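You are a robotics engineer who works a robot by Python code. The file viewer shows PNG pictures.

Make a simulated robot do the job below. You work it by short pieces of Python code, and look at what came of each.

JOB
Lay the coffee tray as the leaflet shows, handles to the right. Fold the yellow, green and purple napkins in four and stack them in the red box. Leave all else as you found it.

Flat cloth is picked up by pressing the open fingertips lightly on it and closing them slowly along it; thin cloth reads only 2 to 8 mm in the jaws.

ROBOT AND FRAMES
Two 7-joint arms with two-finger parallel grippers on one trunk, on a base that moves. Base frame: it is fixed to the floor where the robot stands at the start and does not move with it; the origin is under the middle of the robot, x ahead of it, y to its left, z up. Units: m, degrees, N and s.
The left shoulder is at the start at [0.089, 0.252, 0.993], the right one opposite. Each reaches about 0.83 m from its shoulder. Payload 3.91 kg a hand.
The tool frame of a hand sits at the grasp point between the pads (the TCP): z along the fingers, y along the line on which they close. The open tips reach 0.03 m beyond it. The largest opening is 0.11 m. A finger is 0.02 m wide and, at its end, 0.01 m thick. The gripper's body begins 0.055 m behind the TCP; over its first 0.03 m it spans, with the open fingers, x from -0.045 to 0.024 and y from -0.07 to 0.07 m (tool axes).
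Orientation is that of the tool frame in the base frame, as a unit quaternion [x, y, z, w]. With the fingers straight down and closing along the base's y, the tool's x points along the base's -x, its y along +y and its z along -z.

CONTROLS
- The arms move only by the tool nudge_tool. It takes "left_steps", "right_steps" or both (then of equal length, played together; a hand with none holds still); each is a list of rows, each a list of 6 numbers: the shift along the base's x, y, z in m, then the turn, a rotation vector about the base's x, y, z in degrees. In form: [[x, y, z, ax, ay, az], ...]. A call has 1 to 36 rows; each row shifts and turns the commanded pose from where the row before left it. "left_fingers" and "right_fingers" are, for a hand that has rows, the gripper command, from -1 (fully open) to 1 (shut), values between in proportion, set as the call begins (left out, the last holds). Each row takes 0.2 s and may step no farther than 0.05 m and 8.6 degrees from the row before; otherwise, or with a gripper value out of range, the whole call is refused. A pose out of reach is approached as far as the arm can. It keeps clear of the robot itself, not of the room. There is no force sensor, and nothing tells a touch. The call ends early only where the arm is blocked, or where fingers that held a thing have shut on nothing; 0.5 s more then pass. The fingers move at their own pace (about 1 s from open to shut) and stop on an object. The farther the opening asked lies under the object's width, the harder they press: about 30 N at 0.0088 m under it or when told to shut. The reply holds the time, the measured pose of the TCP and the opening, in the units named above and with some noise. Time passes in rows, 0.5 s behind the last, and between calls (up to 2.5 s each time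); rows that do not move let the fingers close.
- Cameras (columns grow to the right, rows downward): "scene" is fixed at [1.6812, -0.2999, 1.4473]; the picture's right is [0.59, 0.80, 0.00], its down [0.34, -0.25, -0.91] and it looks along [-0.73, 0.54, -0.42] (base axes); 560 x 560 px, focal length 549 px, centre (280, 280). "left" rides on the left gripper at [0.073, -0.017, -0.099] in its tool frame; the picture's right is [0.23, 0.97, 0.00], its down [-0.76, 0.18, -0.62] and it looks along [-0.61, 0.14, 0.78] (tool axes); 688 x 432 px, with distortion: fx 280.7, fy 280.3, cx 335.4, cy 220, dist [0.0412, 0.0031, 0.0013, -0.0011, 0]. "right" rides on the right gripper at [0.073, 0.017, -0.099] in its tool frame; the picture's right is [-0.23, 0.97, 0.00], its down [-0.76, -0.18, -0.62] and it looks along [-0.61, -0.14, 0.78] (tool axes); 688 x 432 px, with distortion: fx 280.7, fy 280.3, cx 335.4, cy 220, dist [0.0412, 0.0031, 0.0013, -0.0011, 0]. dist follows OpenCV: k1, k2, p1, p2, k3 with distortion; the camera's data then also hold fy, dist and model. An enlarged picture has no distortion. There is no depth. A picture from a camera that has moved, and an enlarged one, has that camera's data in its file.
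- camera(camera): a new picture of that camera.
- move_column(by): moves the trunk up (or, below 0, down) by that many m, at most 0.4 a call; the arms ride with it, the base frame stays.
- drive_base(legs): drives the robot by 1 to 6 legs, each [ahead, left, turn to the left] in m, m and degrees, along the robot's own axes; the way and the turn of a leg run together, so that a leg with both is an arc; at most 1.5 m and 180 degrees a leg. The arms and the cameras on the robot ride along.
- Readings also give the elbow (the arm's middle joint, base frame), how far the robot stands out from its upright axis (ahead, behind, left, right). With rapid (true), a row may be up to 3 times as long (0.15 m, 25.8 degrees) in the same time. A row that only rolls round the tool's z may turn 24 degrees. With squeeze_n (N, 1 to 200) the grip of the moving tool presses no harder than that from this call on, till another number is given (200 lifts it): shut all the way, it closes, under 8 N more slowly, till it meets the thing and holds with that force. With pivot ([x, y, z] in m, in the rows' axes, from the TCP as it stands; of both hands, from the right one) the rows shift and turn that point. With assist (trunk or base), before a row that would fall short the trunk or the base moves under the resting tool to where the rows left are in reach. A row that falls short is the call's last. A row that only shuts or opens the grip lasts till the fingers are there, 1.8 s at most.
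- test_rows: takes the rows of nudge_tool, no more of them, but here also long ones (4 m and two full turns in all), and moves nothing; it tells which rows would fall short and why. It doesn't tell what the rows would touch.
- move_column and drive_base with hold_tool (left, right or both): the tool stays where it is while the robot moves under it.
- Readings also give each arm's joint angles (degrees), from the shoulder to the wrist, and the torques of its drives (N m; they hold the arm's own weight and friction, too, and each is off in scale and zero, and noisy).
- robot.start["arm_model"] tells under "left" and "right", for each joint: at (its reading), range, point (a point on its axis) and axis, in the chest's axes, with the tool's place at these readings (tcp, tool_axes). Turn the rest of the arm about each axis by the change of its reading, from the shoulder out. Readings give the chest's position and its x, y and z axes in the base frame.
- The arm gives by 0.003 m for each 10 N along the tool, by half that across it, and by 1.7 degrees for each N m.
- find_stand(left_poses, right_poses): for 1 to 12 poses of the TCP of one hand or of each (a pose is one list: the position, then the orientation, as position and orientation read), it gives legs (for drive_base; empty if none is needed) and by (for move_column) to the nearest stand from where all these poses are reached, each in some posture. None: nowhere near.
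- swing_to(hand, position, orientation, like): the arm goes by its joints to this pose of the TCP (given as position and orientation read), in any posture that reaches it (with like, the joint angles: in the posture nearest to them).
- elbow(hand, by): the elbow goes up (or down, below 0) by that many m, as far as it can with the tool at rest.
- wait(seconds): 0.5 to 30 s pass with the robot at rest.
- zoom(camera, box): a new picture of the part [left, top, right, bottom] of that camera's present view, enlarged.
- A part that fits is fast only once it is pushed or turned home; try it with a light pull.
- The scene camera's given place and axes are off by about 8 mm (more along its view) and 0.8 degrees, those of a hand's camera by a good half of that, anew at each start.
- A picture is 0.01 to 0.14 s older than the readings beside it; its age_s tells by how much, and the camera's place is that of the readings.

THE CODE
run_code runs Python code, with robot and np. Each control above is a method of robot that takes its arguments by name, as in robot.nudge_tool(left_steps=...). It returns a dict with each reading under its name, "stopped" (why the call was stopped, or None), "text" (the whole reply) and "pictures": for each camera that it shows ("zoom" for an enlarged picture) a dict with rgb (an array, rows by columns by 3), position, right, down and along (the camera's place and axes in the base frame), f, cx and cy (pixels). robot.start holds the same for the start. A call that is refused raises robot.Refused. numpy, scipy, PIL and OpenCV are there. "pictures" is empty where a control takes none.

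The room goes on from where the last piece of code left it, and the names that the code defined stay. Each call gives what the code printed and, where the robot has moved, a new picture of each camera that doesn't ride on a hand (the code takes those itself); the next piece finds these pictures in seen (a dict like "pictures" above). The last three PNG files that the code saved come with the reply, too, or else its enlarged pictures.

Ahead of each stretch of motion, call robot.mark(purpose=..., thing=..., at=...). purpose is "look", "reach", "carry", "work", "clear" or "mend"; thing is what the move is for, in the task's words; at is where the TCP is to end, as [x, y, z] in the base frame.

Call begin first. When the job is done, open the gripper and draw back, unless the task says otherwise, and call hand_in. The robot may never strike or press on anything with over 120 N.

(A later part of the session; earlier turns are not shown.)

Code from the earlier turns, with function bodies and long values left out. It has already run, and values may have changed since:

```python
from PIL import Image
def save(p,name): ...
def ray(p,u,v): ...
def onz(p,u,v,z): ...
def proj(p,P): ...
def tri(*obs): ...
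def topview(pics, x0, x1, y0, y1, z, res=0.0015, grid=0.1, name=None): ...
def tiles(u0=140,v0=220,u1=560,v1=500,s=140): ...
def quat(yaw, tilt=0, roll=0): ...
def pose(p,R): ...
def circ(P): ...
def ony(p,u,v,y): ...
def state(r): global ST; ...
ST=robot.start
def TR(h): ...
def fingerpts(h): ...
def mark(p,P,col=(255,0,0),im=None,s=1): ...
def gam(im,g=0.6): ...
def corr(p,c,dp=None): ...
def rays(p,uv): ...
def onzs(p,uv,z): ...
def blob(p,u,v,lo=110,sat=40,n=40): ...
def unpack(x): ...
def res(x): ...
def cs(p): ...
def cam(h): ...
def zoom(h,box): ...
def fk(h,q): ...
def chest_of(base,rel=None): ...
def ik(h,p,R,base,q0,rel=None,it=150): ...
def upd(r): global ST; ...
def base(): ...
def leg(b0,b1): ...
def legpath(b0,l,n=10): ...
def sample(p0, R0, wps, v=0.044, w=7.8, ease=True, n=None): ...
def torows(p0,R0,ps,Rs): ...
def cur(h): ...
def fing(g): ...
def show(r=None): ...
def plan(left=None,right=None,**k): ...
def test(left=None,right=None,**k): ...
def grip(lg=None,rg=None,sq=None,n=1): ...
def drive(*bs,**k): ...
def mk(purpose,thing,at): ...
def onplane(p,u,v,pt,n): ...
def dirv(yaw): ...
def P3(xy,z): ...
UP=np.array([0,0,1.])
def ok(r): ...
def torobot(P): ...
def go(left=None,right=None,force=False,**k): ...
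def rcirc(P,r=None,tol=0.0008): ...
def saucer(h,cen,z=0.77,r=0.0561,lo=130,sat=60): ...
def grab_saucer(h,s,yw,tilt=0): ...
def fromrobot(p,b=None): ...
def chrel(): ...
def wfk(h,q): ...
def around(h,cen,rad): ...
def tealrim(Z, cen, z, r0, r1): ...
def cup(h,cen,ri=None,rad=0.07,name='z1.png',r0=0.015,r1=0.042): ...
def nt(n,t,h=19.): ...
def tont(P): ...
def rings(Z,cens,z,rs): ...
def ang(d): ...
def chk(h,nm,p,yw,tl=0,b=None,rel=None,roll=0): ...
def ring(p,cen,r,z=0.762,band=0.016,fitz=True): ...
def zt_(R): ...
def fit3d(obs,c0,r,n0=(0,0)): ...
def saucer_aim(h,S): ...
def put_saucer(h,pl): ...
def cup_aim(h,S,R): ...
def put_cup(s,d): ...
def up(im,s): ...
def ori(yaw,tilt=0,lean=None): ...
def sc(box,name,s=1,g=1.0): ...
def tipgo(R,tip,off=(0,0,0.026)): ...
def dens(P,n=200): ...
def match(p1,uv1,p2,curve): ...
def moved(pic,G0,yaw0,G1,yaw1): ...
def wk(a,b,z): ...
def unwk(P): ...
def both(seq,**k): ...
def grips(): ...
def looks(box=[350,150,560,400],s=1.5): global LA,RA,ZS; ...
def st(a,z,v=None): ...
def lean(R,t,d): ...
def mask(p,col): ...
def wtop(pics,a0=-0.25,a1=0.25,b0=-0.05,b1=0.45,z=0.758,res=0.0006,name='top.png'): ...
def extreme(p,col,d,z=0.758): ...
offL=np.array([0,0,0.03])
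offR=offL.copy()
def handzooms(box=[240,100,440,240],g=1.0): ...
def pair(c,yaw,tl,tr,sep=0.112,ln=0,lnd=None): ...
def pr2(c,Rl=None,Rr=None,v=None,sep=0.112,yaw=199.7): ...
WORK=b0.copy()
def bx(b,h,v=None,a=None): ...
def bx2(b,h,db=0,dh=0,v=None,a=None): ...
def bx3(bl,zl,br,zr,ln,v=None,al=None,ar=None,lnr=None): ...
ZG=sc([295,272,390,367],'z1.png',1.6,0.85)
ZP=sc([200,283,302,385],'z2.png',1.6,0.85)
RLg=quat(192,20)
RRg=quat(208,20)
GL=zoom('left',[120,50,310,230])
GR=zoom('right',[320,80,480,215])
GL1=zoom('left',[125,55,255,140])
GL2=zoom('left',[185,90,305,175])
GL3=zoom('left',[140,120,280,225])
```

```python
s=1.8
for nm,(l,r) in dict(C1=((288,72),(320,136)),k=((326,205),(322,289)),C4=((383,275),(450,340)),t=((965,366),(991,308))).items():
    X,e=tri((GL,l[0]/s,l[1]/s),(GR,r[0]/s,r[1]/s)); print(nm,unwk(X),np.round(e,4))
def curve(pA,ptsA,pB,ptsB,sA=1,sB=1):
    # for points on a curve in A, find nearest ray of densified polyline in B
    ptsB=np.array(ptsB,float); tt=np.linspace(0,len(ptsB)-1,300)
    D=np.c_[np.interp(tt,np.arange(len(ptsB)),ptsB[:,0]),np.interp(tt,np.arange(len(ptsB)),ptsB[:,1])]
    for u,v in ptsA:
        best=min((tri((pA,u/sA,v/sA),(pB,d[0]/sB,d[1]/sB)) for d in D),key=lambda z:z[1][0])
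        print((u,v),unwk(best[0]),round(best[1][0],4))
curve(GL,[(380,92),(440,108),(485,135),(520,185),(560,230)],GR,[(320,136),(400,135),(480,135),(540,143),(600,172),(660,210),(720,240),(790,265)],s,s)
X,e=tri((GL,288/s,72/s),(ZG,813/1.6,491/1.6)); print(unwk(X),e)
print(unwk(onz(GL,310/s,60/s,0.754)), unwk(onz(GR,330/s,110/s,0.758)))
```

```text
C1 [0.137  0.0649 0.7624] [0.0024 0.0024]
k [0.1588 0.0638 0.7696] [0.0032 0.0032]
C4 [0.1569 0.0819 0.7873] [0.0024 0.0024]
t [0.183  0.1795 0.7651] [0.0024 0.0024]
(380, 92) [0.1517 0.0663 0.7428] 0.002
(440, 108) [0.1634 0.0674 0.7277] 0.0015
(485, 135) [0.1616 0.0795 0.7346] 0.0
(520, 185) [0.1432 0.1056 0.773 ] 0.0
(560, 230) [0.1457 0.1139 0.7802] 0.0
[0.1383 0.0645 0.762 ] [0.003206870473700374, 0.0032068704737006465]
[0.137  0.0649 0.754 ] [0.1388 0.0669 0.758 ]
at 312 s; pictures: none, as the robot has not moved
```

```python
X,e=tri((GL,440/s,238/s),(GR,480/s,288/s)); print('wall',unwk(X),e)
print('GR on z', [unwk(onz(GR,u/s,v/s,z)) for (u,v,z) in [(320,136,0.765),(322,289,0.772),(480,135,0.772),(480,288,0.78),(680,80,0.76)]])
print('GL on z', [unwk(onz(GL,u/s,v/s,z)) for (u,v,z) in [(288,72,0.761),(326,205,0.768),(440,108,0.768),(440,238,0.776),(600,95,0.756)]])
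RW=quat(130,-25)
for yaw,t in [(195,0),(195,8),(195,14),(185,8)]:
    R=quat(yaw,t); print(yaw,t)
    test(left=[(tipgo(R,wk(0.135,0.11,0.83),offL),R),(tipgo(R,wk(0.146,0.077,0.785),offL),R),(tipgo(R,wk(0.148,0.077,0.755),offL),R)],right=[(tipgo(RW,wk(-0.02,-0.08,0.93),offR),RW)])
```

```text
wall [0.1565 0.088  0.7767] [0.002551812204878754, 0.002551812204878743]
GR on z [array([0.138 , 0.0647, 0.765 ]), array([0.1609, 0.0636, 0.772 ]), array([0.1356, 0.0877, 0.772 ]), array([0.157 , 0.0876, 0.78  ]), array([0.1386, 0.12  , 0.76  ])]
GL on z [array([0.1351, 0.065 , 0.761 ]), array([0.1559, 0.0644, 0.768 ]), array([0.1338, 0.0939, 0.768 ]), array([0.1538, 0.0888, 0.776 ]), array([0.1359, 0.1163, 0.756 ])]
195 0
13 rows: every row is in reach
195 8
13 rows: every row is in reach
195 14
13 rows: every row is in reach
185 8
13 rows: every row is in reach
at 312 s; pictures: scene
```

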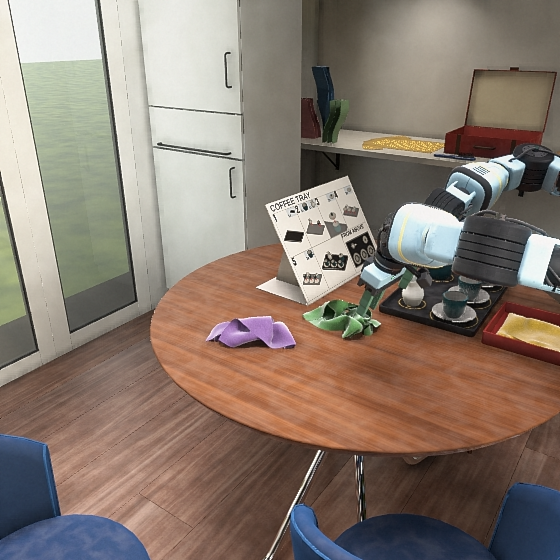

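```python
RL3=quat(199.7,5)
mk('reach','green napkin, free corner',tipgo(RL3,wk(0.142,0.074,0.755),offL))
RW=quat(130,-25)
go(left=[(tipgo(RL3,wk(0.128,0.13,0.845),offL),RL3),(tipgo(RL3,wk(0.138,0.078,0.81),offL),RL3,0.025),(tipgo(RL3,wk(0.141,0.074,0.785),offL),RL3,0.012)],right=[(tipgo(quat(180,5),wk(0.02,-0.05,0.93),offR),quat(180,5)),(tipgo(RW,wk(-0.03,-0.10,0.95),offR),RW)],lg=0.026,rg=0.026)
Za=zoom('left',[240,70,460,230]); Image.fromarray(up(Za['rgb'],1.4)).save('a.png')
ZS=sc([330,280,410,360],'z1.png',1.2)
print([unwk(g) for g in grips()])
```

```text
t 315.4 stopped None base [1.4272, 0.91, -156.9] chest [1.3748, 0.887, 1.0889]
  left [0.8352, 0.6289, 0.8154] yaw -160.5 tilt 5.0 gap 0.0262 q [122.1, -1.5, -111.1, 45.8, 102.2, -71.9, 42.1] elb [1.14, 0.5499, 1.0729]
  right [0.9264, 0.8591, 0.977] yaw -230.1 tilt 25.0 gap 0.0259 q [137.5, 46.8, -98.9, 105.6, -59.1, 73.8, -51.2] elb [0.9502, 1.22, 1.1441]
[array([0.1404, 0.0739, 0.7855]), array([-0.0301, -0.1001,  0.9498])]
at 315 s; pictures: scene, a.png, z1.png
```

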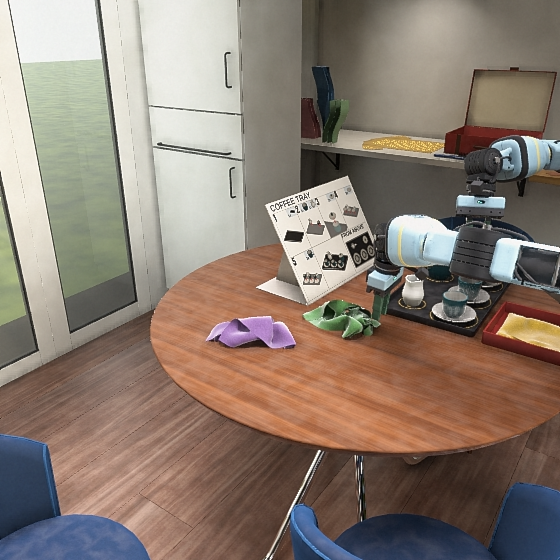

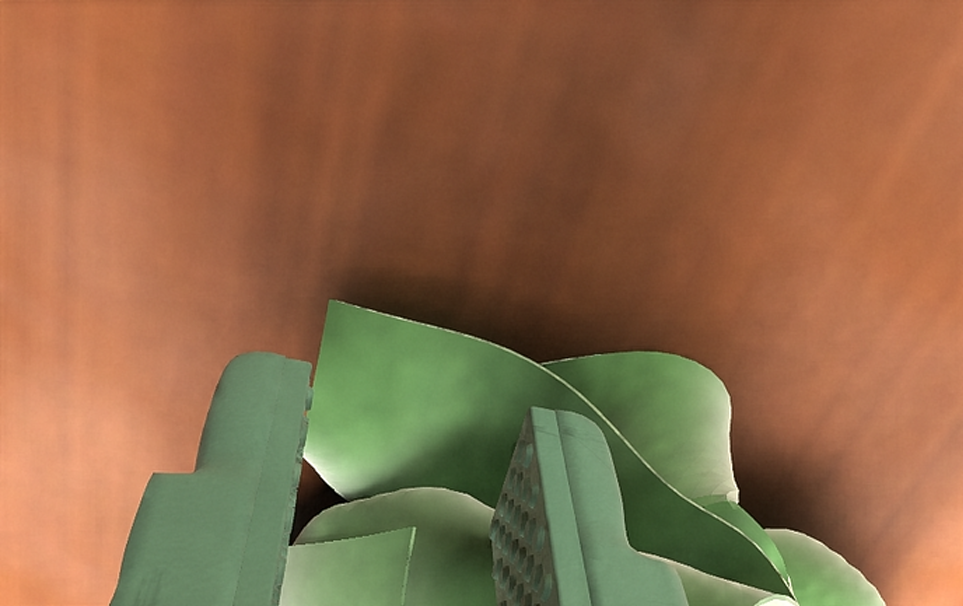

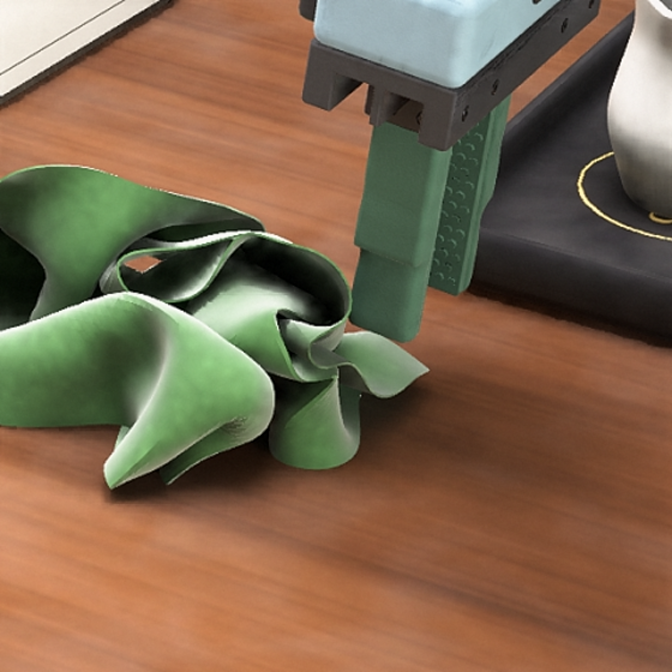

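```python
for nm,(l,r) in dict(C1=((288,72),(329,299)),k=((326,205),(303,457)),C4=((383,275),(414,527)),x=((482,129),(541,364))).items():
    X,e=tri((GL,l[0]/1.8,l[1]/1.8),(Za,r[0]/1.4,r[1]/1.4)); print(nm,unwk(X),np.round(e,4))
curve(Za,[(440,328),(500,346),(560,380),(620,435)],GL,[(288,72),(380,92),(440,108),(485,135),(520,185),(560,230)],1.4,1.8)
print(unwk(onz(Za,430/1.4,487/1.4,0.776)),unwk(onz(Za,541/1.4,364/1.4,0.755)))
```

```text
C1 [0.1392 0.0605 0.7552] [0.0002 0.0002]
k [0.1607 0.0608 0.7643] [0.0014 0.0014]
C4 [0.159  0.0782 0.7806] [0.0004 0.0004]
x [0.1425 0.0939 0.7581] [0.001 0.001]
(440, 328) [0.1388 0.0773 0.7581] 0.0
(500, 346) [0.138  0.0862 0.761 ] 0.0
(560, 380) [0.14   0.0958 0.7637] 0.0
(620, 435) [0.1416 0.1047 0.7724] 0.0
[0.1544 0.0796 0.776 ] [0.1432 0.0945 0.755 ]
at 315 s; pictures: none, as the robot has not moved
```

```python
RL3=lean(quat(199.7,3),2,289.7)
mk('reach','green napkin, free corner',tipgo(RL3,wk(0.145,0.071,0.754),offL))
go(left=[(tipgo(RL3,wk(0.143,0.071,0.768),offL),RL3,0.009),(tipgo(RL3,wk(0.1455,0.071,0.7538),offL),RL3,0.005)],quiet=True)
Za=zoom('left',[260,110,420,230]); Image.fromarray(up(Za['rgb'],1.2)).save('a.png')
ZS=sc([340,295,400,355],'z1.png',1.2)
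print([unwk(g) for g in grips()],ST['left_joint torques'])
```

```text
[array([0.1457, 0.0713, 0.7545]), array([-0.0301, -0.0999,  0.95  ])] [17.1, -1.0, 3.24, -0.84, -0.21, 0.02, -0.08]
at 317 s; pictures: scene, a.png, z1.png
```

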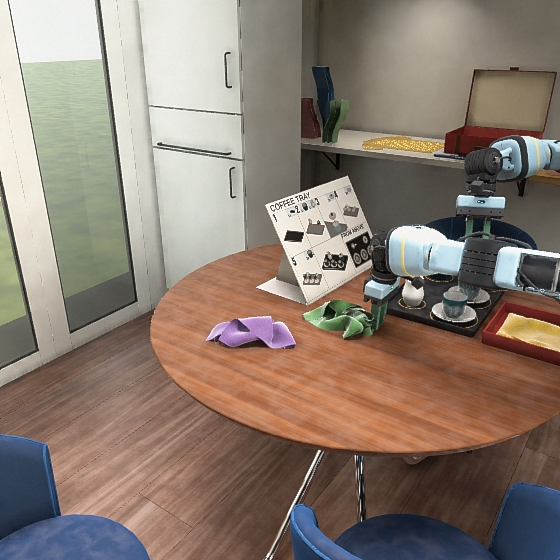

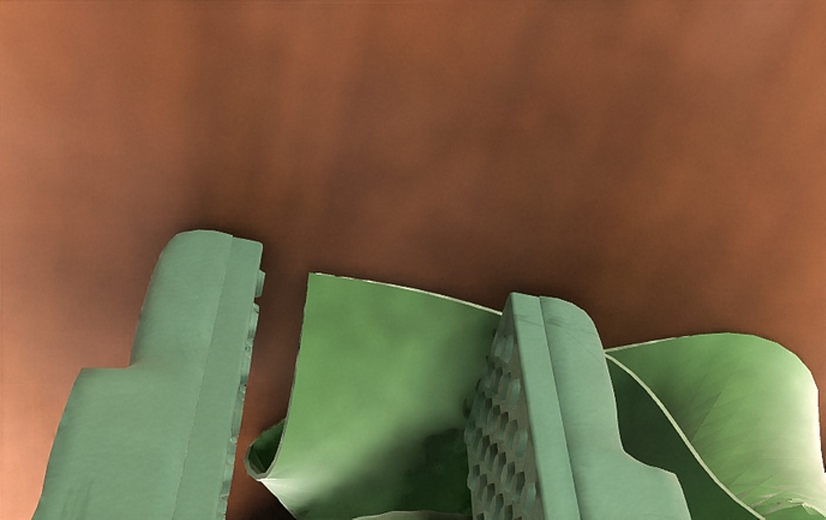

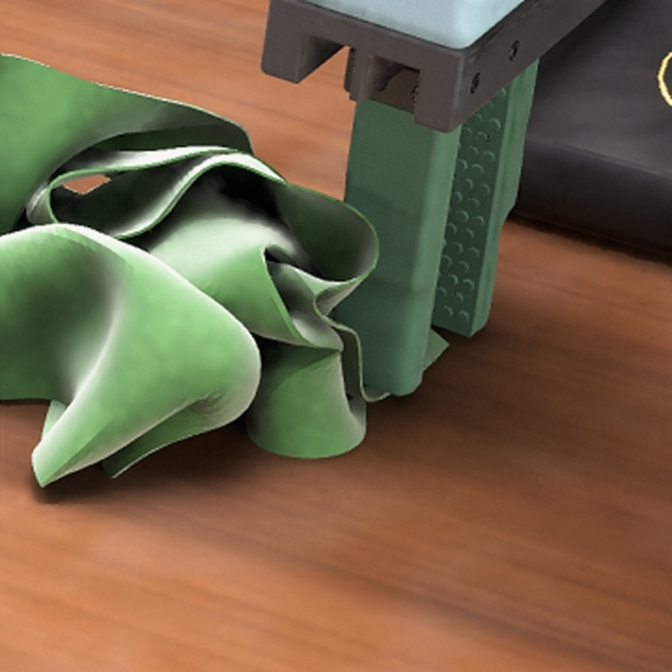

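```python
go(left=[(tipgo(RL3,wk(0.146,0.0715,0.7528),offL),RL3,0.005)],quiet=True)
print([unwk(g) for g in grips()])
grip(lg=0.0,sq=200,n=1)
Za=zoom('left',[270,130,410,260]); Image.fromarray(up(Za['rgb'],1.2)).save('a.png')
ZS=sc([340,295,400,355],'z1.png',1.2)
print([unwk(g) for g in grips()],ST['left_joint torques'])
```

```text
[array([0.1455, 0.0714, 0.7533]), array([-0.0301, -0.1   ,  0.95  ])]
gaps 0.0016 0.0259 None
[array([0.1454, 0.0713, 0.7536]), array([-0.0301, -0.1   ,  0.9499])] [17.09, -0.73, 2.82, -1.18, -0.23, 0.03, -0.08]
at 318 s; pictures: scene, a.png, z1.png
```

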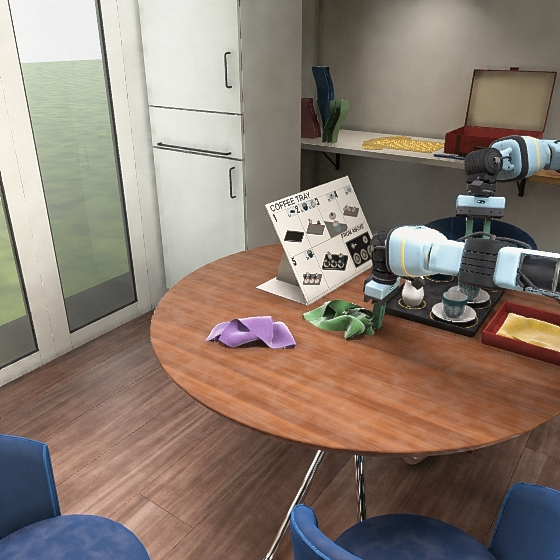

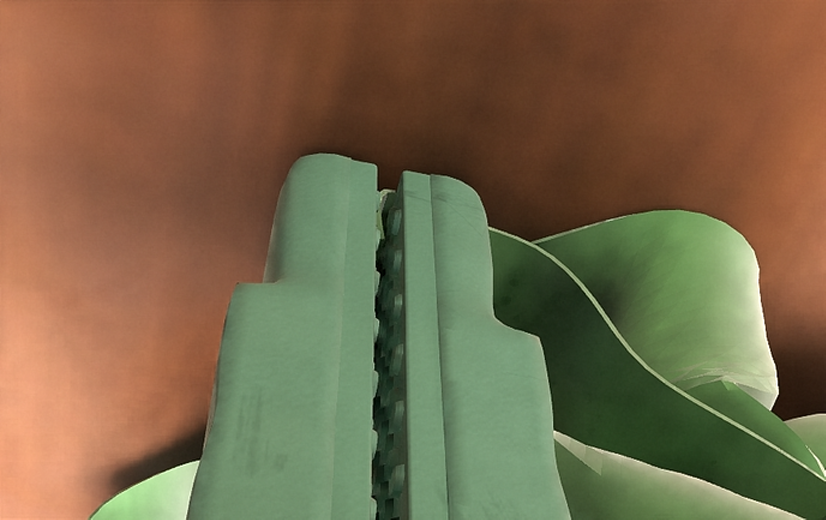

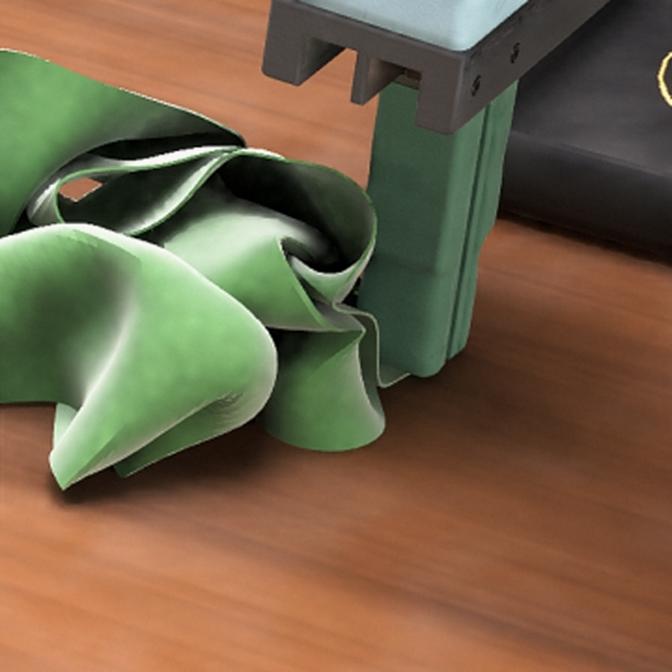

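```python
for yaw,ln,d,a,b in [(110,0,200,-0.03,0.18),(110,20,200,-0.03,0.18),(110,30,200,-0.03,0.18),(110,30,200,0.0,0.20),(130,30,200,-0.03,0.18),(110,35,180,-0.03,0.18)]:
    R=ori(yaw,ln,d); print(yaw,ln,d,a,b)
    R1=ori(180,5,200)
    test(left=[(tipgo(R1,wk(0.13,0.10,0.86),offL),R1),(tipgo(R,wk(a,b,1.17),offL),R)])
```

```text
110 0 200 -0.03 0.18
13 rows: every row is in reach
110 20 200 -0.03 0.18
13 rows: every row is in reach
110 30 200 -0.03 0.18
14 rows: every row is in reach
110 30 200 0.0 0.2
14 rows: every row is in reach
130 30 200 -0.03 0.18
12 rows: every row is in reach
110 35 180 -0.03 0.18
14 rows: every row is in reach
at 318 s; pictures: scene
```

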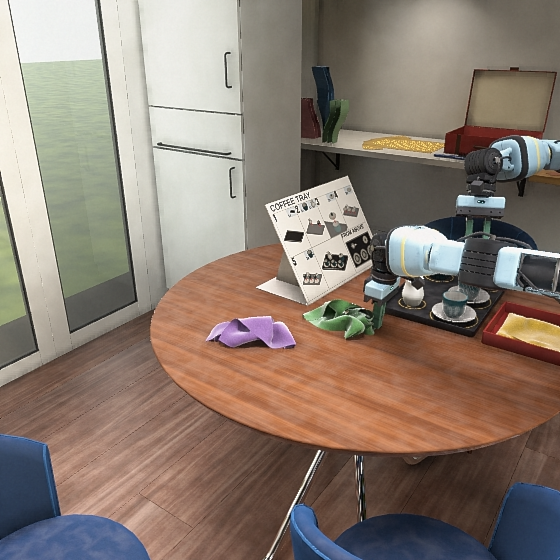

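```python
RLh=ori(115,12,200); R1=ori(185,3,200); R2=ori(155,8,200)
RW=quat(110,-55)
mk('carry','green napkin, lift by its corner to unfold it',tipgo(RLh,wk(-0.02,0.19,1.17),offL))
go(left=[(tipgo(RL3,wk(0.145,0.075,0.785),offL),RL3,0.012),(tipgo(R1,wk(0.135,0.11,0.90),offL),R1,0.03),(tipgo(R2,wk(0.08,0.16,1.05),offL),R2,0.035),(tipgo(RLh,wk(-0.02,0.19,1.17),offL),RLh,0.03)],right=[(tipgo(RW,wk(-0.02,-0.01,0.945),offR),RW)])
looks([330,140,530,400],1.5)
```

```text
t 322.0 stopped None base [1.4272, 0.91, -156.9] chest [1.3747, 0.887, 1.0887]
  left [1.0294, 0.5748, 1.1998] yaw -244.7 tilt 11.9 gap 0.0016 q [160.7, 30.5, -91.2, 87.9, 114.1, -102.5, -28.1] elb [1.302, 0.425, 1.2699]
  right [0.9467, 0.7843, 0.9627] yaw -250.2 tilt 55.0 gap 0.0259 q [123.7, 50.1, -94.2, 112.2, -57.2, 39.4, -40.5] elb [0.948, 1.2339, 1.0858]
at 323 s; pictures: scene, l.png, z1.png
```

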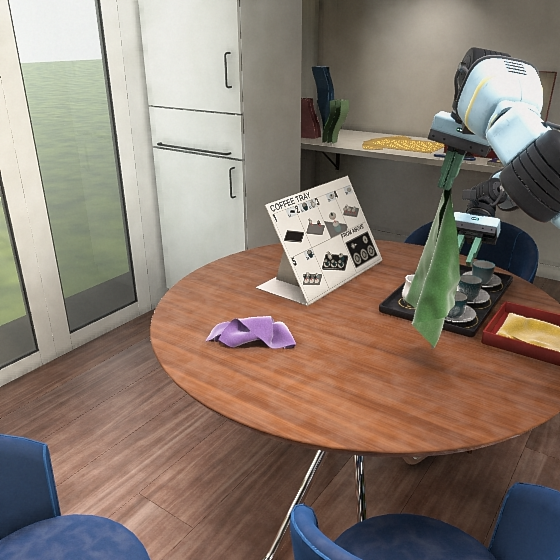

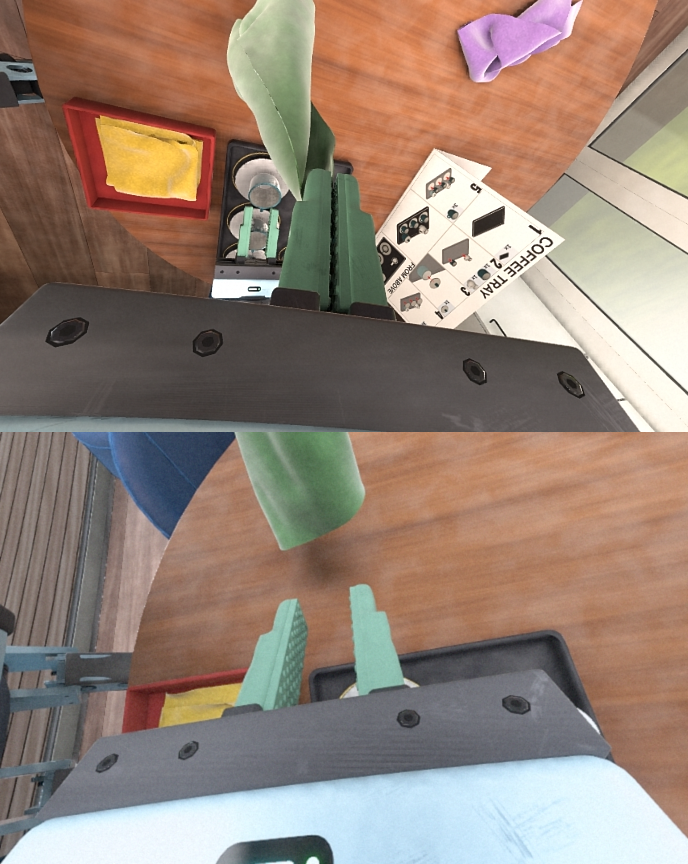

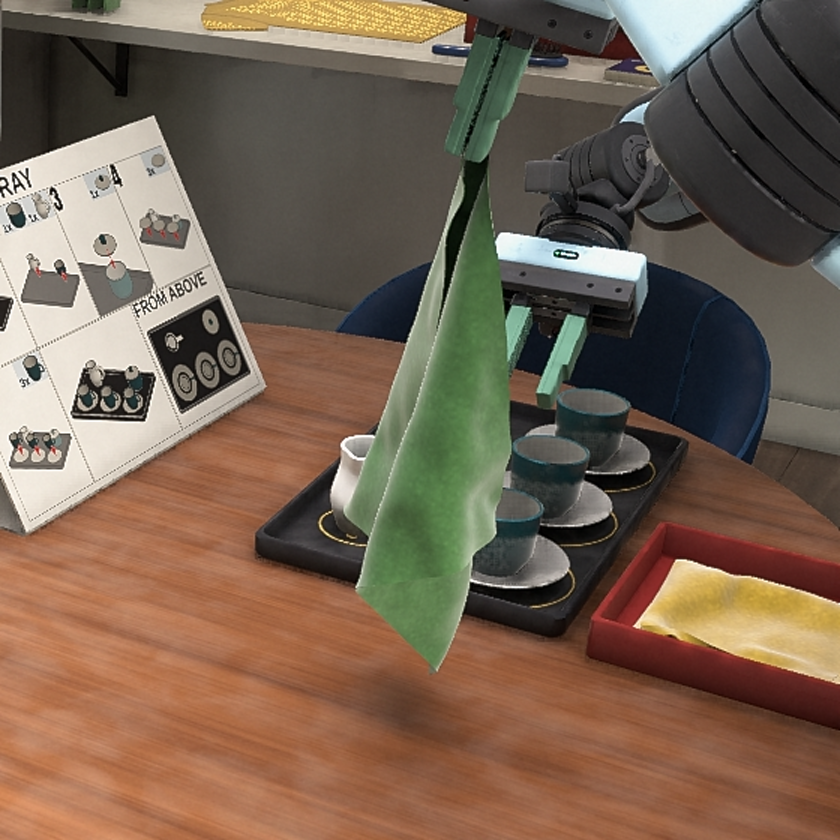

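```python
ZS=sc([385,240,495,355],'z1.png',1.6,0.8)
Z2=sc([405,165,490,255],'z2.png',1.2,0.7)
Za=zoom('left',[210,0,400,230]); Zr=zoom('right',[210,0,400,140])
Image.fromarray(np.vstack([Za['rgb'],gam(Zr['rgb'],.8)])).save('l.png')
```

```text
at 326 s; pictures: z1.png, z2.png, l.png
```

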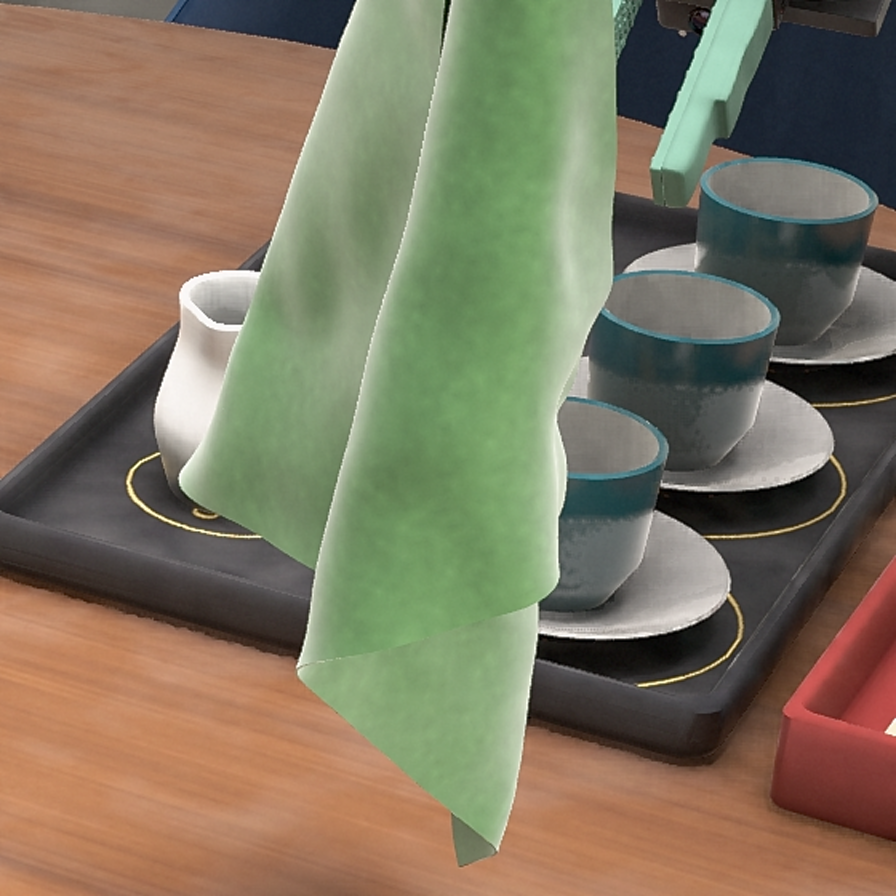

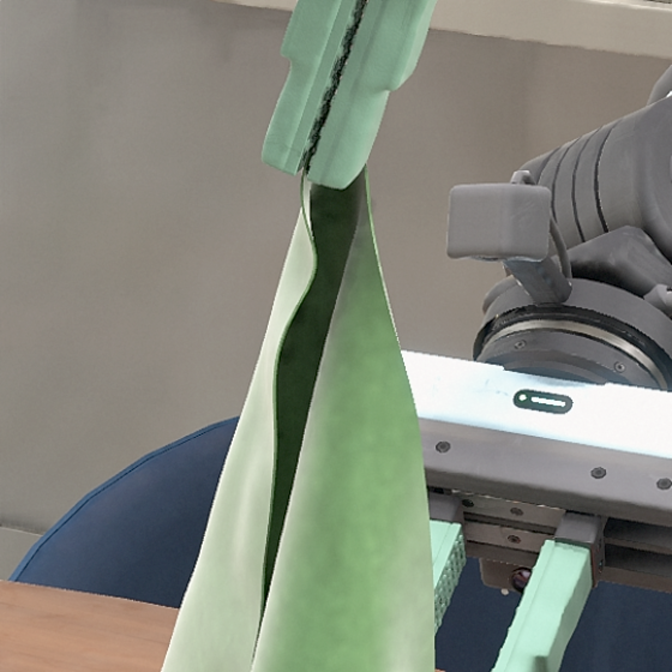

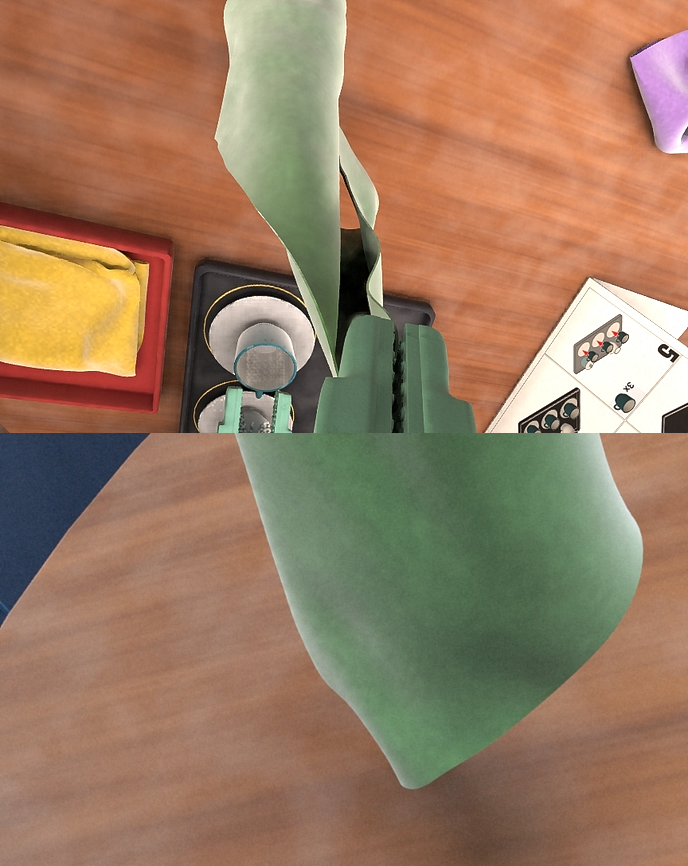

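```python
gl,gr=grips(); RLc=TR('left')[1]; RRc=TR('right')[1]
print('tip proj',proj(Z2,[gl+RLc.apply([0.01,0,0])])*1.2, 'observed ~ (305,178)')
print('right tip',proj(ZS,[gr+RRc.apply([0.01,-0.018,0]),gr+RRc.apply([-0.01,-0.018,0]),gr+RRc.apply([0.01,0.018,0])])*1.6,'observed ~(668,160),(675,205)')
def along(p,u,v,zs):
    for z in zs:
        X=onz(p,u,v,z); print('  ',unwk(X),'dist',round(np.linalg.norm(X-gl),3),'left px',proj(Za,[X])[0].round(), 'right px',proj(Zr,[X])[0].round())
so=np.array([13.5,17.5])/1.3*(120/115)
for nm,(u,v) in dict(C2=(555,595),fold=(300,668),kink=(610,285),C3=(458,865),lf=(180,487),b=(497,852)).items():
    print(nm); 
    zs=[0.78,0.80,0.82] if nm in('C3','b') else [0.96,0.98,1.0,1.02] if nm=='kink' else [0.86,0.88,0.90,0.92]
    along(ZS,u/1.6+so[0],v/1.6+so[1],zs)
```

```text
tip proj [[315.7485 185.9147]] observed ~ (305,178)
right tip [[678.0694 169.346 ]
 [681.8453 206.8877]
 [559.7311 144.6527]] observed ~(668,160),(675,205)
C2
   [-0.0561  0.1154  0.86  ] dist 0.321 left px [236. 181.] right px [311. 312.]
   [-0.0656  0.1532  0.88  ] dist 0.296 left px [228. 130.] right px [248. 169.]
   [-0.0752  0.1911  0.9   ] dist 0.276 left px [218.  67.] right px [183.  20.]
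   [-0.0847  0.2289  0.92  ] dist 0.261 left px [204. -16.] right px [ 114. -137.]
fold
   [-0.0106  0.1967  0.86  ] dist 0.311 left px [322.  78.] right px [425.  72.]
   [-0.0217  0.2317  0.88  ] dist 0.293 left px [321.  14.] right px [365. -60.]
   [-0.0327  0.2668  0.9   ] dist 0.281 left px [318. -68.] right px [ 302. -198.]
   [-0.0438  0.3019  0.92  ] dist 0.275 left px [ 316. -175.] right px [ 236. -343.]
kink
   [-0.0596  0.1188  0.96  ] dist 0.226 left px [227. 233.] right px [131. -29.]
   [-0.0709  0.1642  0.98  ] dist 0.199 left px [213. 161.] right px [  20. -281.]
   [-0.0823  0.2096  1.    ] dist 0.182 left px [194.  59.] right px [ -95. -546.]
   [-0.0936  0.255   1.02  ] dist 0.179 left px [166. -92.] right px [-217. -823.]
C3
   [-0.0466  0.1424  0.78  ] dist 0.394 left px [254. 116.] right px [394. 383.]
   [-0.0553  0.1749  0.8   ] dist 0.372 left px [249.  73.] right px [351. 287.]
   [-0.064   0.2074  0.82  ] dist 0.354 left px [243.  21.] right px [306. 185.]
lf
   [0.0597 0.1105 0.86  ] dist 0.33 left px [383. 224.] right px [701. 231.]
   [0.0462 0.1485 0.88  ] dist 0.301 left px [385. 182.] right px [629.  80.]
   [0.0327 0.1865 0.9   ] dist 0.276 left px [389. 130.] right px [554. -79.]
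   [0.0193 0.2245 0.92  ] dist 0.256 left px [393.  64.] right px [ 476. -245.]
b
   [-0.0537  0.1291  0.78  ] dist 0.397 left px [243. 130.] right px [380. 416.]
   [-0.0622  0.162   0.8   ] dist 0.374 left px [237.  89.] right px [337. 318.]
   [-0.0707  0.195   0.82  ] dist 0.354 left px [230.  39.] right px [292. 216.]
at 326 s; pictures: none, as the robot has not moved
```

```python
so=np.array([7,5.])
along(ZS,555/1.6+so[0],595/1.6+so[1],[0.90,0.91,0.92])
def hq(h,t): return quat(h-180,-t)     # fingers toward heading h, t from vertical, camera on top
RRa=hq(265,75); fz=RRa.apply([0,0,1])
C2=wk(-0.078,0.208,0.910)
pre=C2-0.065*fz+0.008*UP
r=test(right=[(tipgo(RRa,pre,offR),RRa),(tipgo(RRa,C2+0.025*fz+0.01*UP,offR),RRa)])
print(unwk(pre))
if ok(r):
    mk('reach','green napkin, neighbouring corner',tipgo(RRa,C2+0.02*fz,offR))
    go(right=[(tipgo(hq(280,65),wk(-0.085,0.07,0.945),offR),hq(280,65)),(tipgo(RRa,pre,offR),RRa,0.03)])
    ZS=sc([400,240,510,355],'z1.png',1.6,0.8)
    RA=cam('right'); Zr=zoom('right',[230,20,430,220]); Image.fromarray(np.vstack([gam(RA['rgb'],.8),gam(Zr['rgb'],.8)])).save('l.png')
```

```text
[-0.0712  0.1839  0.9   ] dist 0.275 left px [223.  82.] right px [196.  35.]
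   [-0.0761  0.203   0.91  ] dist 0.267 left px [218.  46.] right px [162. -44.]
   [-0.0809  0.222   0.92  ] dist 0.26 left px [211.   3.] right px [ 127. -124.]
8 rows: every row is in reach
[-0.1042  0.151   0.9348]
t 330.6 stopped None base [1.4272, 0.91, -156.9] chest [1.3749, 0.887, 1.0889]
  left [1.0292, 0.5753, 1.1993] yaw -244.7 tilt 11.9 gap 0.0016 q [160.6, 30.4, -91.2, 88.0, 114.1, -102.4, -27.9] elb [1.302, 0.425, 1.2699]
  right [1.0906, 0.6673, 0.9432] yaw 84.6 tilt 75.0 gap 0.0259 q [83.4, 24.6, -73.0, 132.3, -164.0, 50.8, 44.8] elb [0.9821, 1.1141, 0.892]
at 331 s; pictures: scene, z1.png, l.png
```

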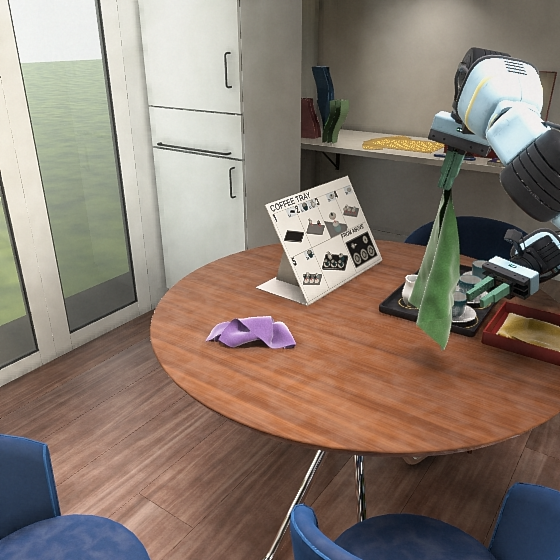

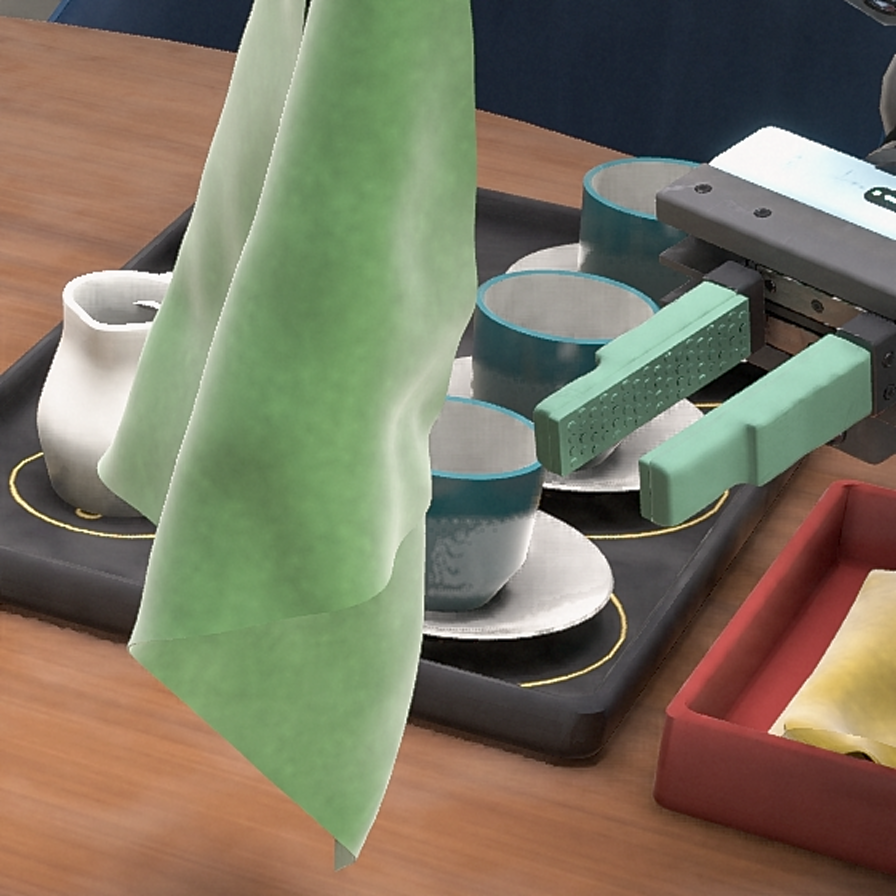

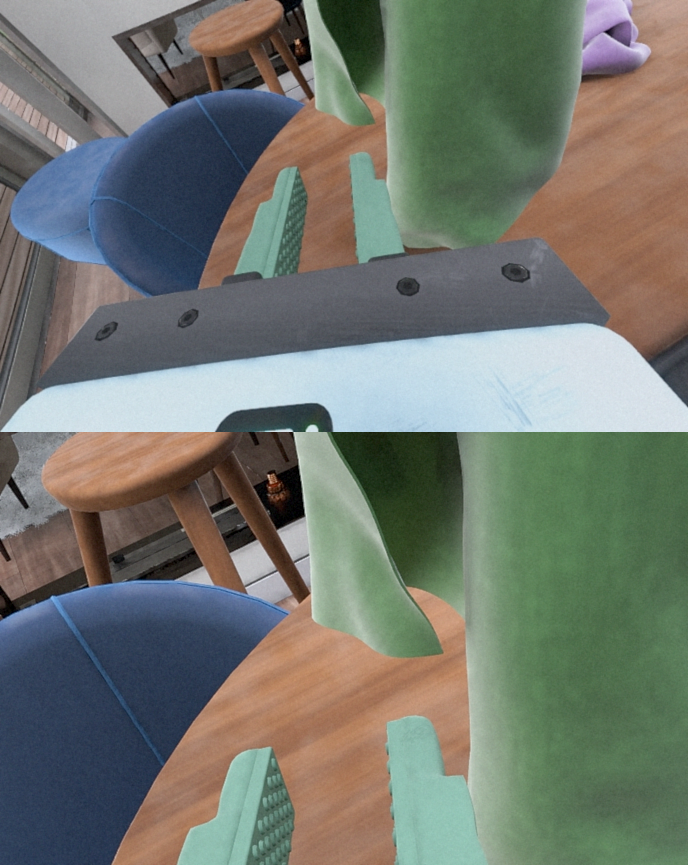

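```python
ZS=sc([420,270,495,345],'z1.png',1.4,0.8)
Zr=zoom('right',[270,0,430,170]); Za=zoom('left',[200,0,380,170]); Image.fromarray(np.vstack([gam(Zr['rgb'],.8),Za['rgb']])).save('l.png')
gl,gr=grips(); RRc=TR('right')[1]
print('right tips in scene',proj(ZS,[gr+RRc.apply([x,y,0]) for x in(0.01,-0.01) for y in(0.013,-0.013)])*1.4)
```

```text
right tips in scene [[550.0179 249.6795]
 [653.7515 299.1637]
 [554.0795 329.514 ]
 [656.9371 379.9629]]
at 331 s; pictures: z1.png, l.png
```

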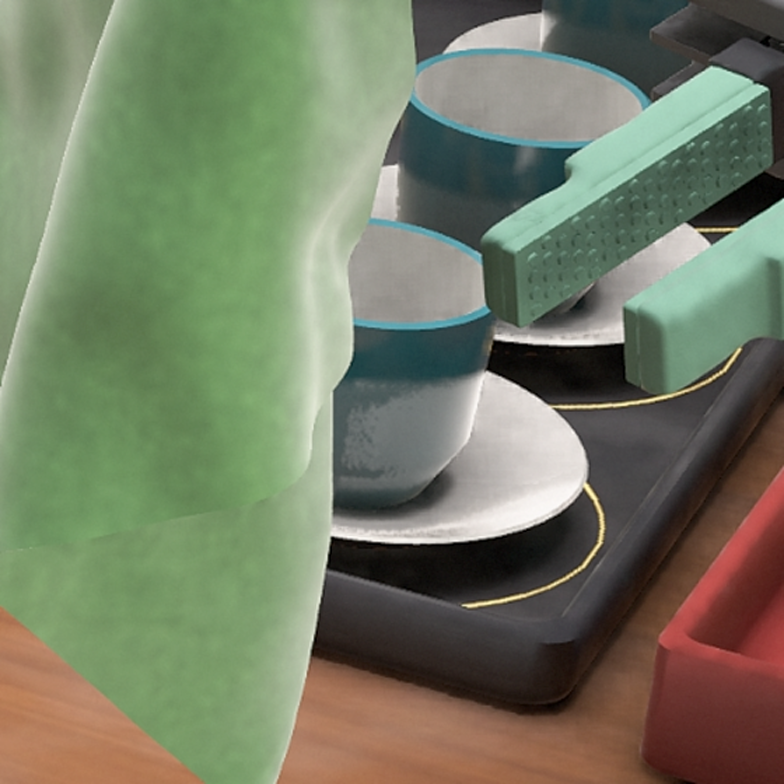

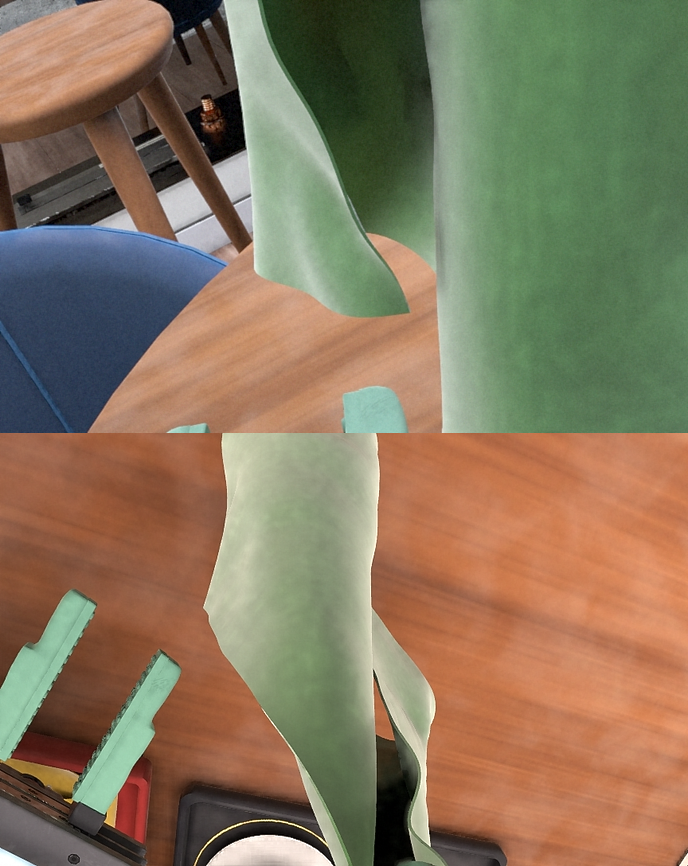

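```python
print('right tips in left cam',proj(Za,[gr+RRc.apply([0.01,y,0]) for y in(0.013,-0.013)]),'obs (182,236),(97,168)')
def rayshow(p,u,v,ds,ps):
    o,d=ray(p,u,v)
    for t in ds:
        X=o+d*t; print('  ',t,unwk(X),'dist',round(np.linalg.norm(X-gl),3),'tool',np.round(RRc.inv().apply(X-gr),3),[ (proj(q,[X])[0]*s+off_).round() for q,s,off_ in ps])
ps=[(ZS,1.4,np.array([-35,0])),(Za,1,0)]
for nm,(u,v) in dict(C2=(409,312),m=(340,312),bend=(255,270),h=(345,195),h2=(262,10)).items():
    print(nm); rayshow(Zr,u,v,[0.18,0.195,0.21,0.225,0.24],ps)
```

```text
right tips in left cam [[155.3039 219.3828]
 [ 92.4798 174.1252]] obs (182,236),(97,168)
C2
   0.18 [-0.0603  0.1724  0.9338] dist 0.24 tool [0.008 0.03  0.038] [array([318., 310.]), array([240., 168.])]
   0.195 [-0.0545  0.1832  0.9251] dist 0.247 tool [0.003 0.03  0.052] [array([267., 362.]), array([258., 140.])]
   0.21 [-0.0487  0.1939  0.9164] dist 0.255 tool [-0.002  0.031  0.066] [array([216., 414.]), array([276., 111.])]
   0.225 [-0.043   0.2047  0.9077] dist 0.264 tool [-0.008  0.031  0.08 ] [array([165., 466.]), array([294.,  83.])]
   0.24 [-0.0372  0.2154  0.8989] dist 0.273 tool [-0.013  0.032  0.094] [array([113., 518.]), array([311.,  55.])]
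m
   0.18 [-0.0735  0.1807  0.9365] dist 0.24 tool [0.011 0.014 0.039] [array([373., 330.]), array([209., 138.])]
   0.195 [-0.0688  0.1922  0.928 ] dist 0.247 tool [0.006 0.013 0.053] [array([326., 384.]), array([225., 106.])]
   0.21 [-0.0642  0.2036  0.9195] dist 0.255 tool [0.001 0.013 0.067] [array([278., 438.]), array([241.,  74.])]
   0.225 [-0.0595  0.2151  0.911 ] dist 0.263 tool [-0.004  0.012  0.081] [array([231., 493.]), array([257.,  42.])]
   0.24 [-0.0549  0.2265  0.9025] dist 0.272 tool [-0.009  0.011  0.095] [array([183., 548.]), array([273.,  10.])]
bend
   0.18 [-0.0866  0.1931  0.9482] dist 0.231 tool [ 0.024 -0.003  0.041] [array([427., 316.]), array([174.,  99.])]
   0.195 [-0.083   0.2055  0.9407] dist 0.238 tool [ 0.02  -0.005  0.055] [array([384., 371.]), array([189.,  61.])]
   0.21 [-0.0794  0.218   0.9332] dist 0.246 tool [ 0.016 -0.007  0.07 ] [array([340., 425.]), array([203.,  22.])]
   0.225 [-0.0759  0.2305  0.9257] dist 0.254 tool [ 0.012 -0.009  0.084] [array([296., 480.]), array([218., -16.])]
   0.24 [-0.0723  0.243   0.9181] dist 0.263 tool [ 0.008 -0.011  0.098] [array([252., 535.]), array([233., -55.])]
h
   0.18 [-0.0631  0.1893  0.9567] dist 0.217 tool [0.034 0.02  0.045] [array([320., 241.]), array([237., 136.])]
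   0.195 [-0.0576  0.2015  0.9499] dist 0.223 tool [0.031 0.02  0.06 ] [array([268., 288.]), array([257., 101.])]
   0.21 [-0.052   0.2136  0.943 ] dist 0.23 tool [0.028 0.02  0.075] [array([215., 336.]), array([277.,  66.])]
   0.225 [-0.0465  0.2258  0.9362] dist 0.238 tool [0.025 0.019 0.089] [array([162., 383.]), array([297.,  32.])]
   0.24 [-0.041   0.238   0.9294] dist 0.246 tool [0.022 0.019 0.104] [array([109., 431.]), array([317.,  -3.])]
h2
   0.18 [-0.0664  0.2048  0.9898] dist 0.186 tool [0.069 0.011 0.049] [array([333., 120.]), array([232., 107.])]
   0.195 [-0.0611  0.2182  0.9857] dist 0.191 tool [0.069 0.01  0.064] [array([280., 157.]), array([254.,  64.])]
   0.21 [-0.0559  0.2317  0.9817] dist 0.196 tool [0.069 0.009 0.079] [array([227., 195.]), array([277.,  20.])]
   0.225 [-0.0506  0.2451  0.9776] dist 0.202 tool [0.069 0.008 0.094] [array([174., 233.]), array([300., -25.])]
   0.24 [-0.0454  0.2586  0.9736] dist 0.21 tool [0.069 0.007 0.109] [array([120., 272.]), array([324., -72.])]
at 331 s; pictures: none, as the robot has not moved
```

```python
G0=gr.copy(); RG0=RRa
def tl(x,y,z): return G0+RG0.apply([x,y,z])
mk('reach','green napkin, neighbouring corner',tipgo(RRa,tl(0.012,0.0,0.07),offR))
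go(right=[(tipgo(RRa,tl(0.05,0.003,0.025),offR),RRa,0.02),(tipgo(RRa,tl(0.056,0.003,0.068),offR),RRa,0.012)],rg=0.032)
def look3(sb=[420,255,505,340]):
    global ZS,Zr,Za
    ZS=sc(sb,'z1.png',1.3,0.8)
    Zr=zoom('right',[230,60,450,270]); Za=zoom('left',[180,0,380,170]); Image.fromarray(np.vstack([gam(Zr['rgb'],.8),Za['rgb']])).save('l.png')
look3()
```

```text
t 333.2 stopped None base [1.4272, 0.91, -156.9] chest [1.3747, 0.887, 1.0884]
  left [1.0291, 0.5753, 1.1995] yaw -244.7 tilt 11.9 gap 0.0016 q [160.7, 30.4, -91.2, 87.9, 114.1, -102.5, -27.9] elb [1.3019, 0.4251, 1.2691]
  right [1.0807, 0.5876, 0.9795] yaw 84.9 tilt 75.0 gap 0.0318 q [91.3, 11.9, -71.7, 118.2, -158.3, 51.3, 43.4] elb [0.9748, 1.032, 0.921]
at 334 s; pictures: scene, z1.png, l.png
```

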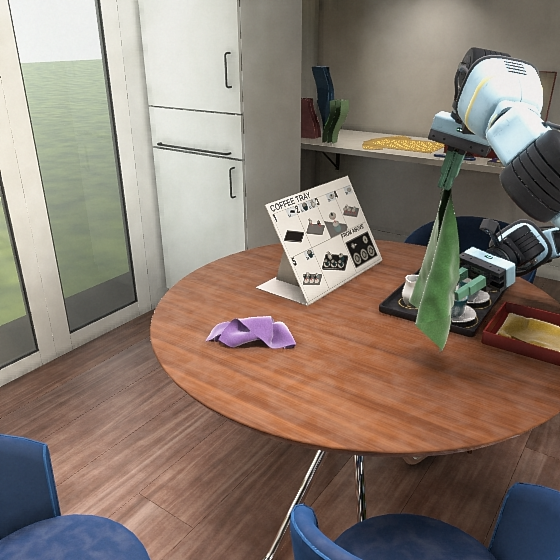

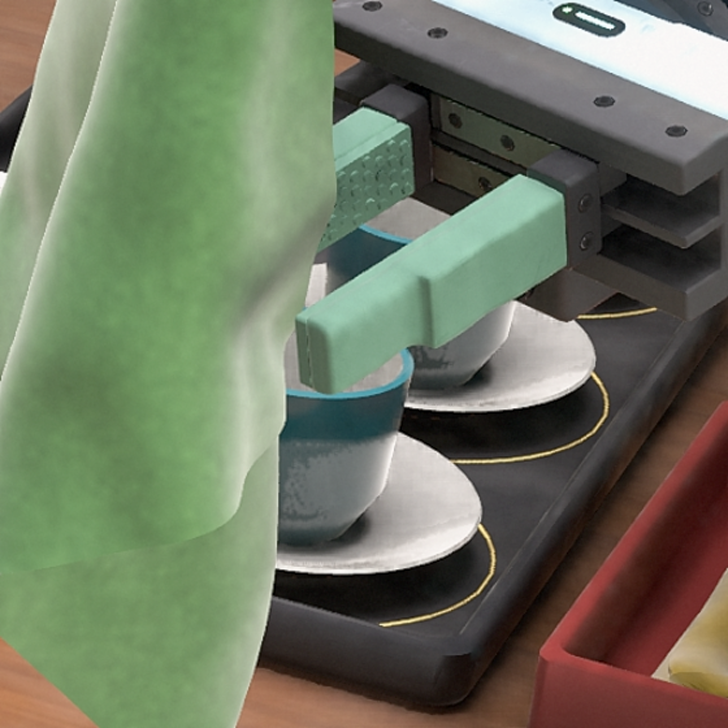

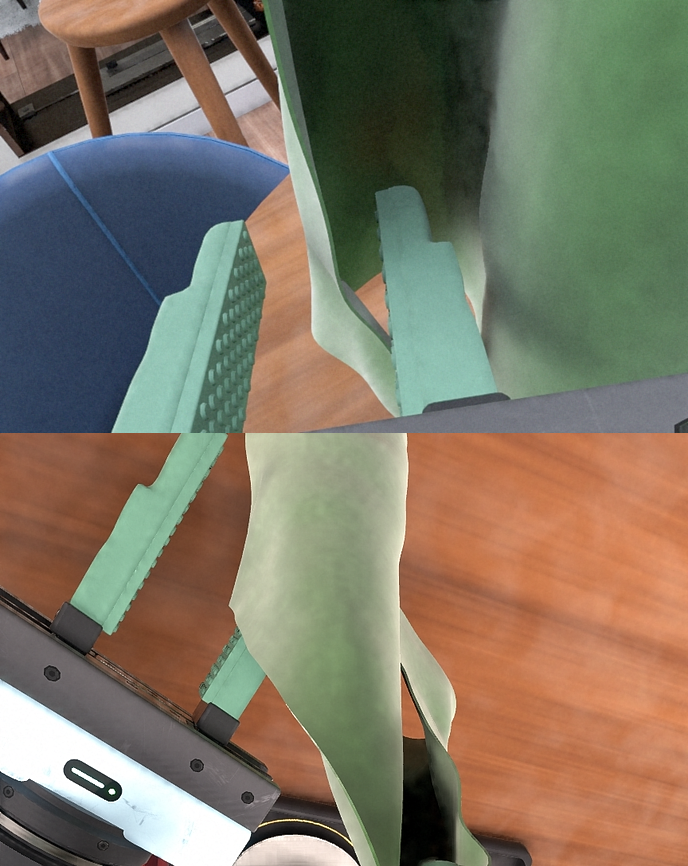

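```python
go(right=[(tipgo(RRa,tl(0.052,-0.005,0.070),offR),RRa,0.005),(tipgo(RRa,tl(0.022,-0.007,0.072),offR),RRa,0.007)],rg=0.016)
look3()
```

```text
t 336.7 stopped None base [1.4272, 0.91, -156.9] chest [1.3747, 0.887, 1.0884]
  left [1.0291, 0.5752, 1.1994] yaw -244.7 tilt 11.9 gap 0.0016 q [160.7, 30.4, -91.2, 87.9, 114.1, -102.5, -27.9] elb [1.3019, 0.4251, 1.2691]
  right [1.0904, 0.5916, 0.9458] yaw 84.8 tilt 75.1 gap 0.0158 q [86.9, 12.6, -74.2, 118.6, -163.9, 49.5, 44.2] elb [0.9859, 1.042, 0.8981]
at 337 s; pictures: scene, z1.png, l.png
```

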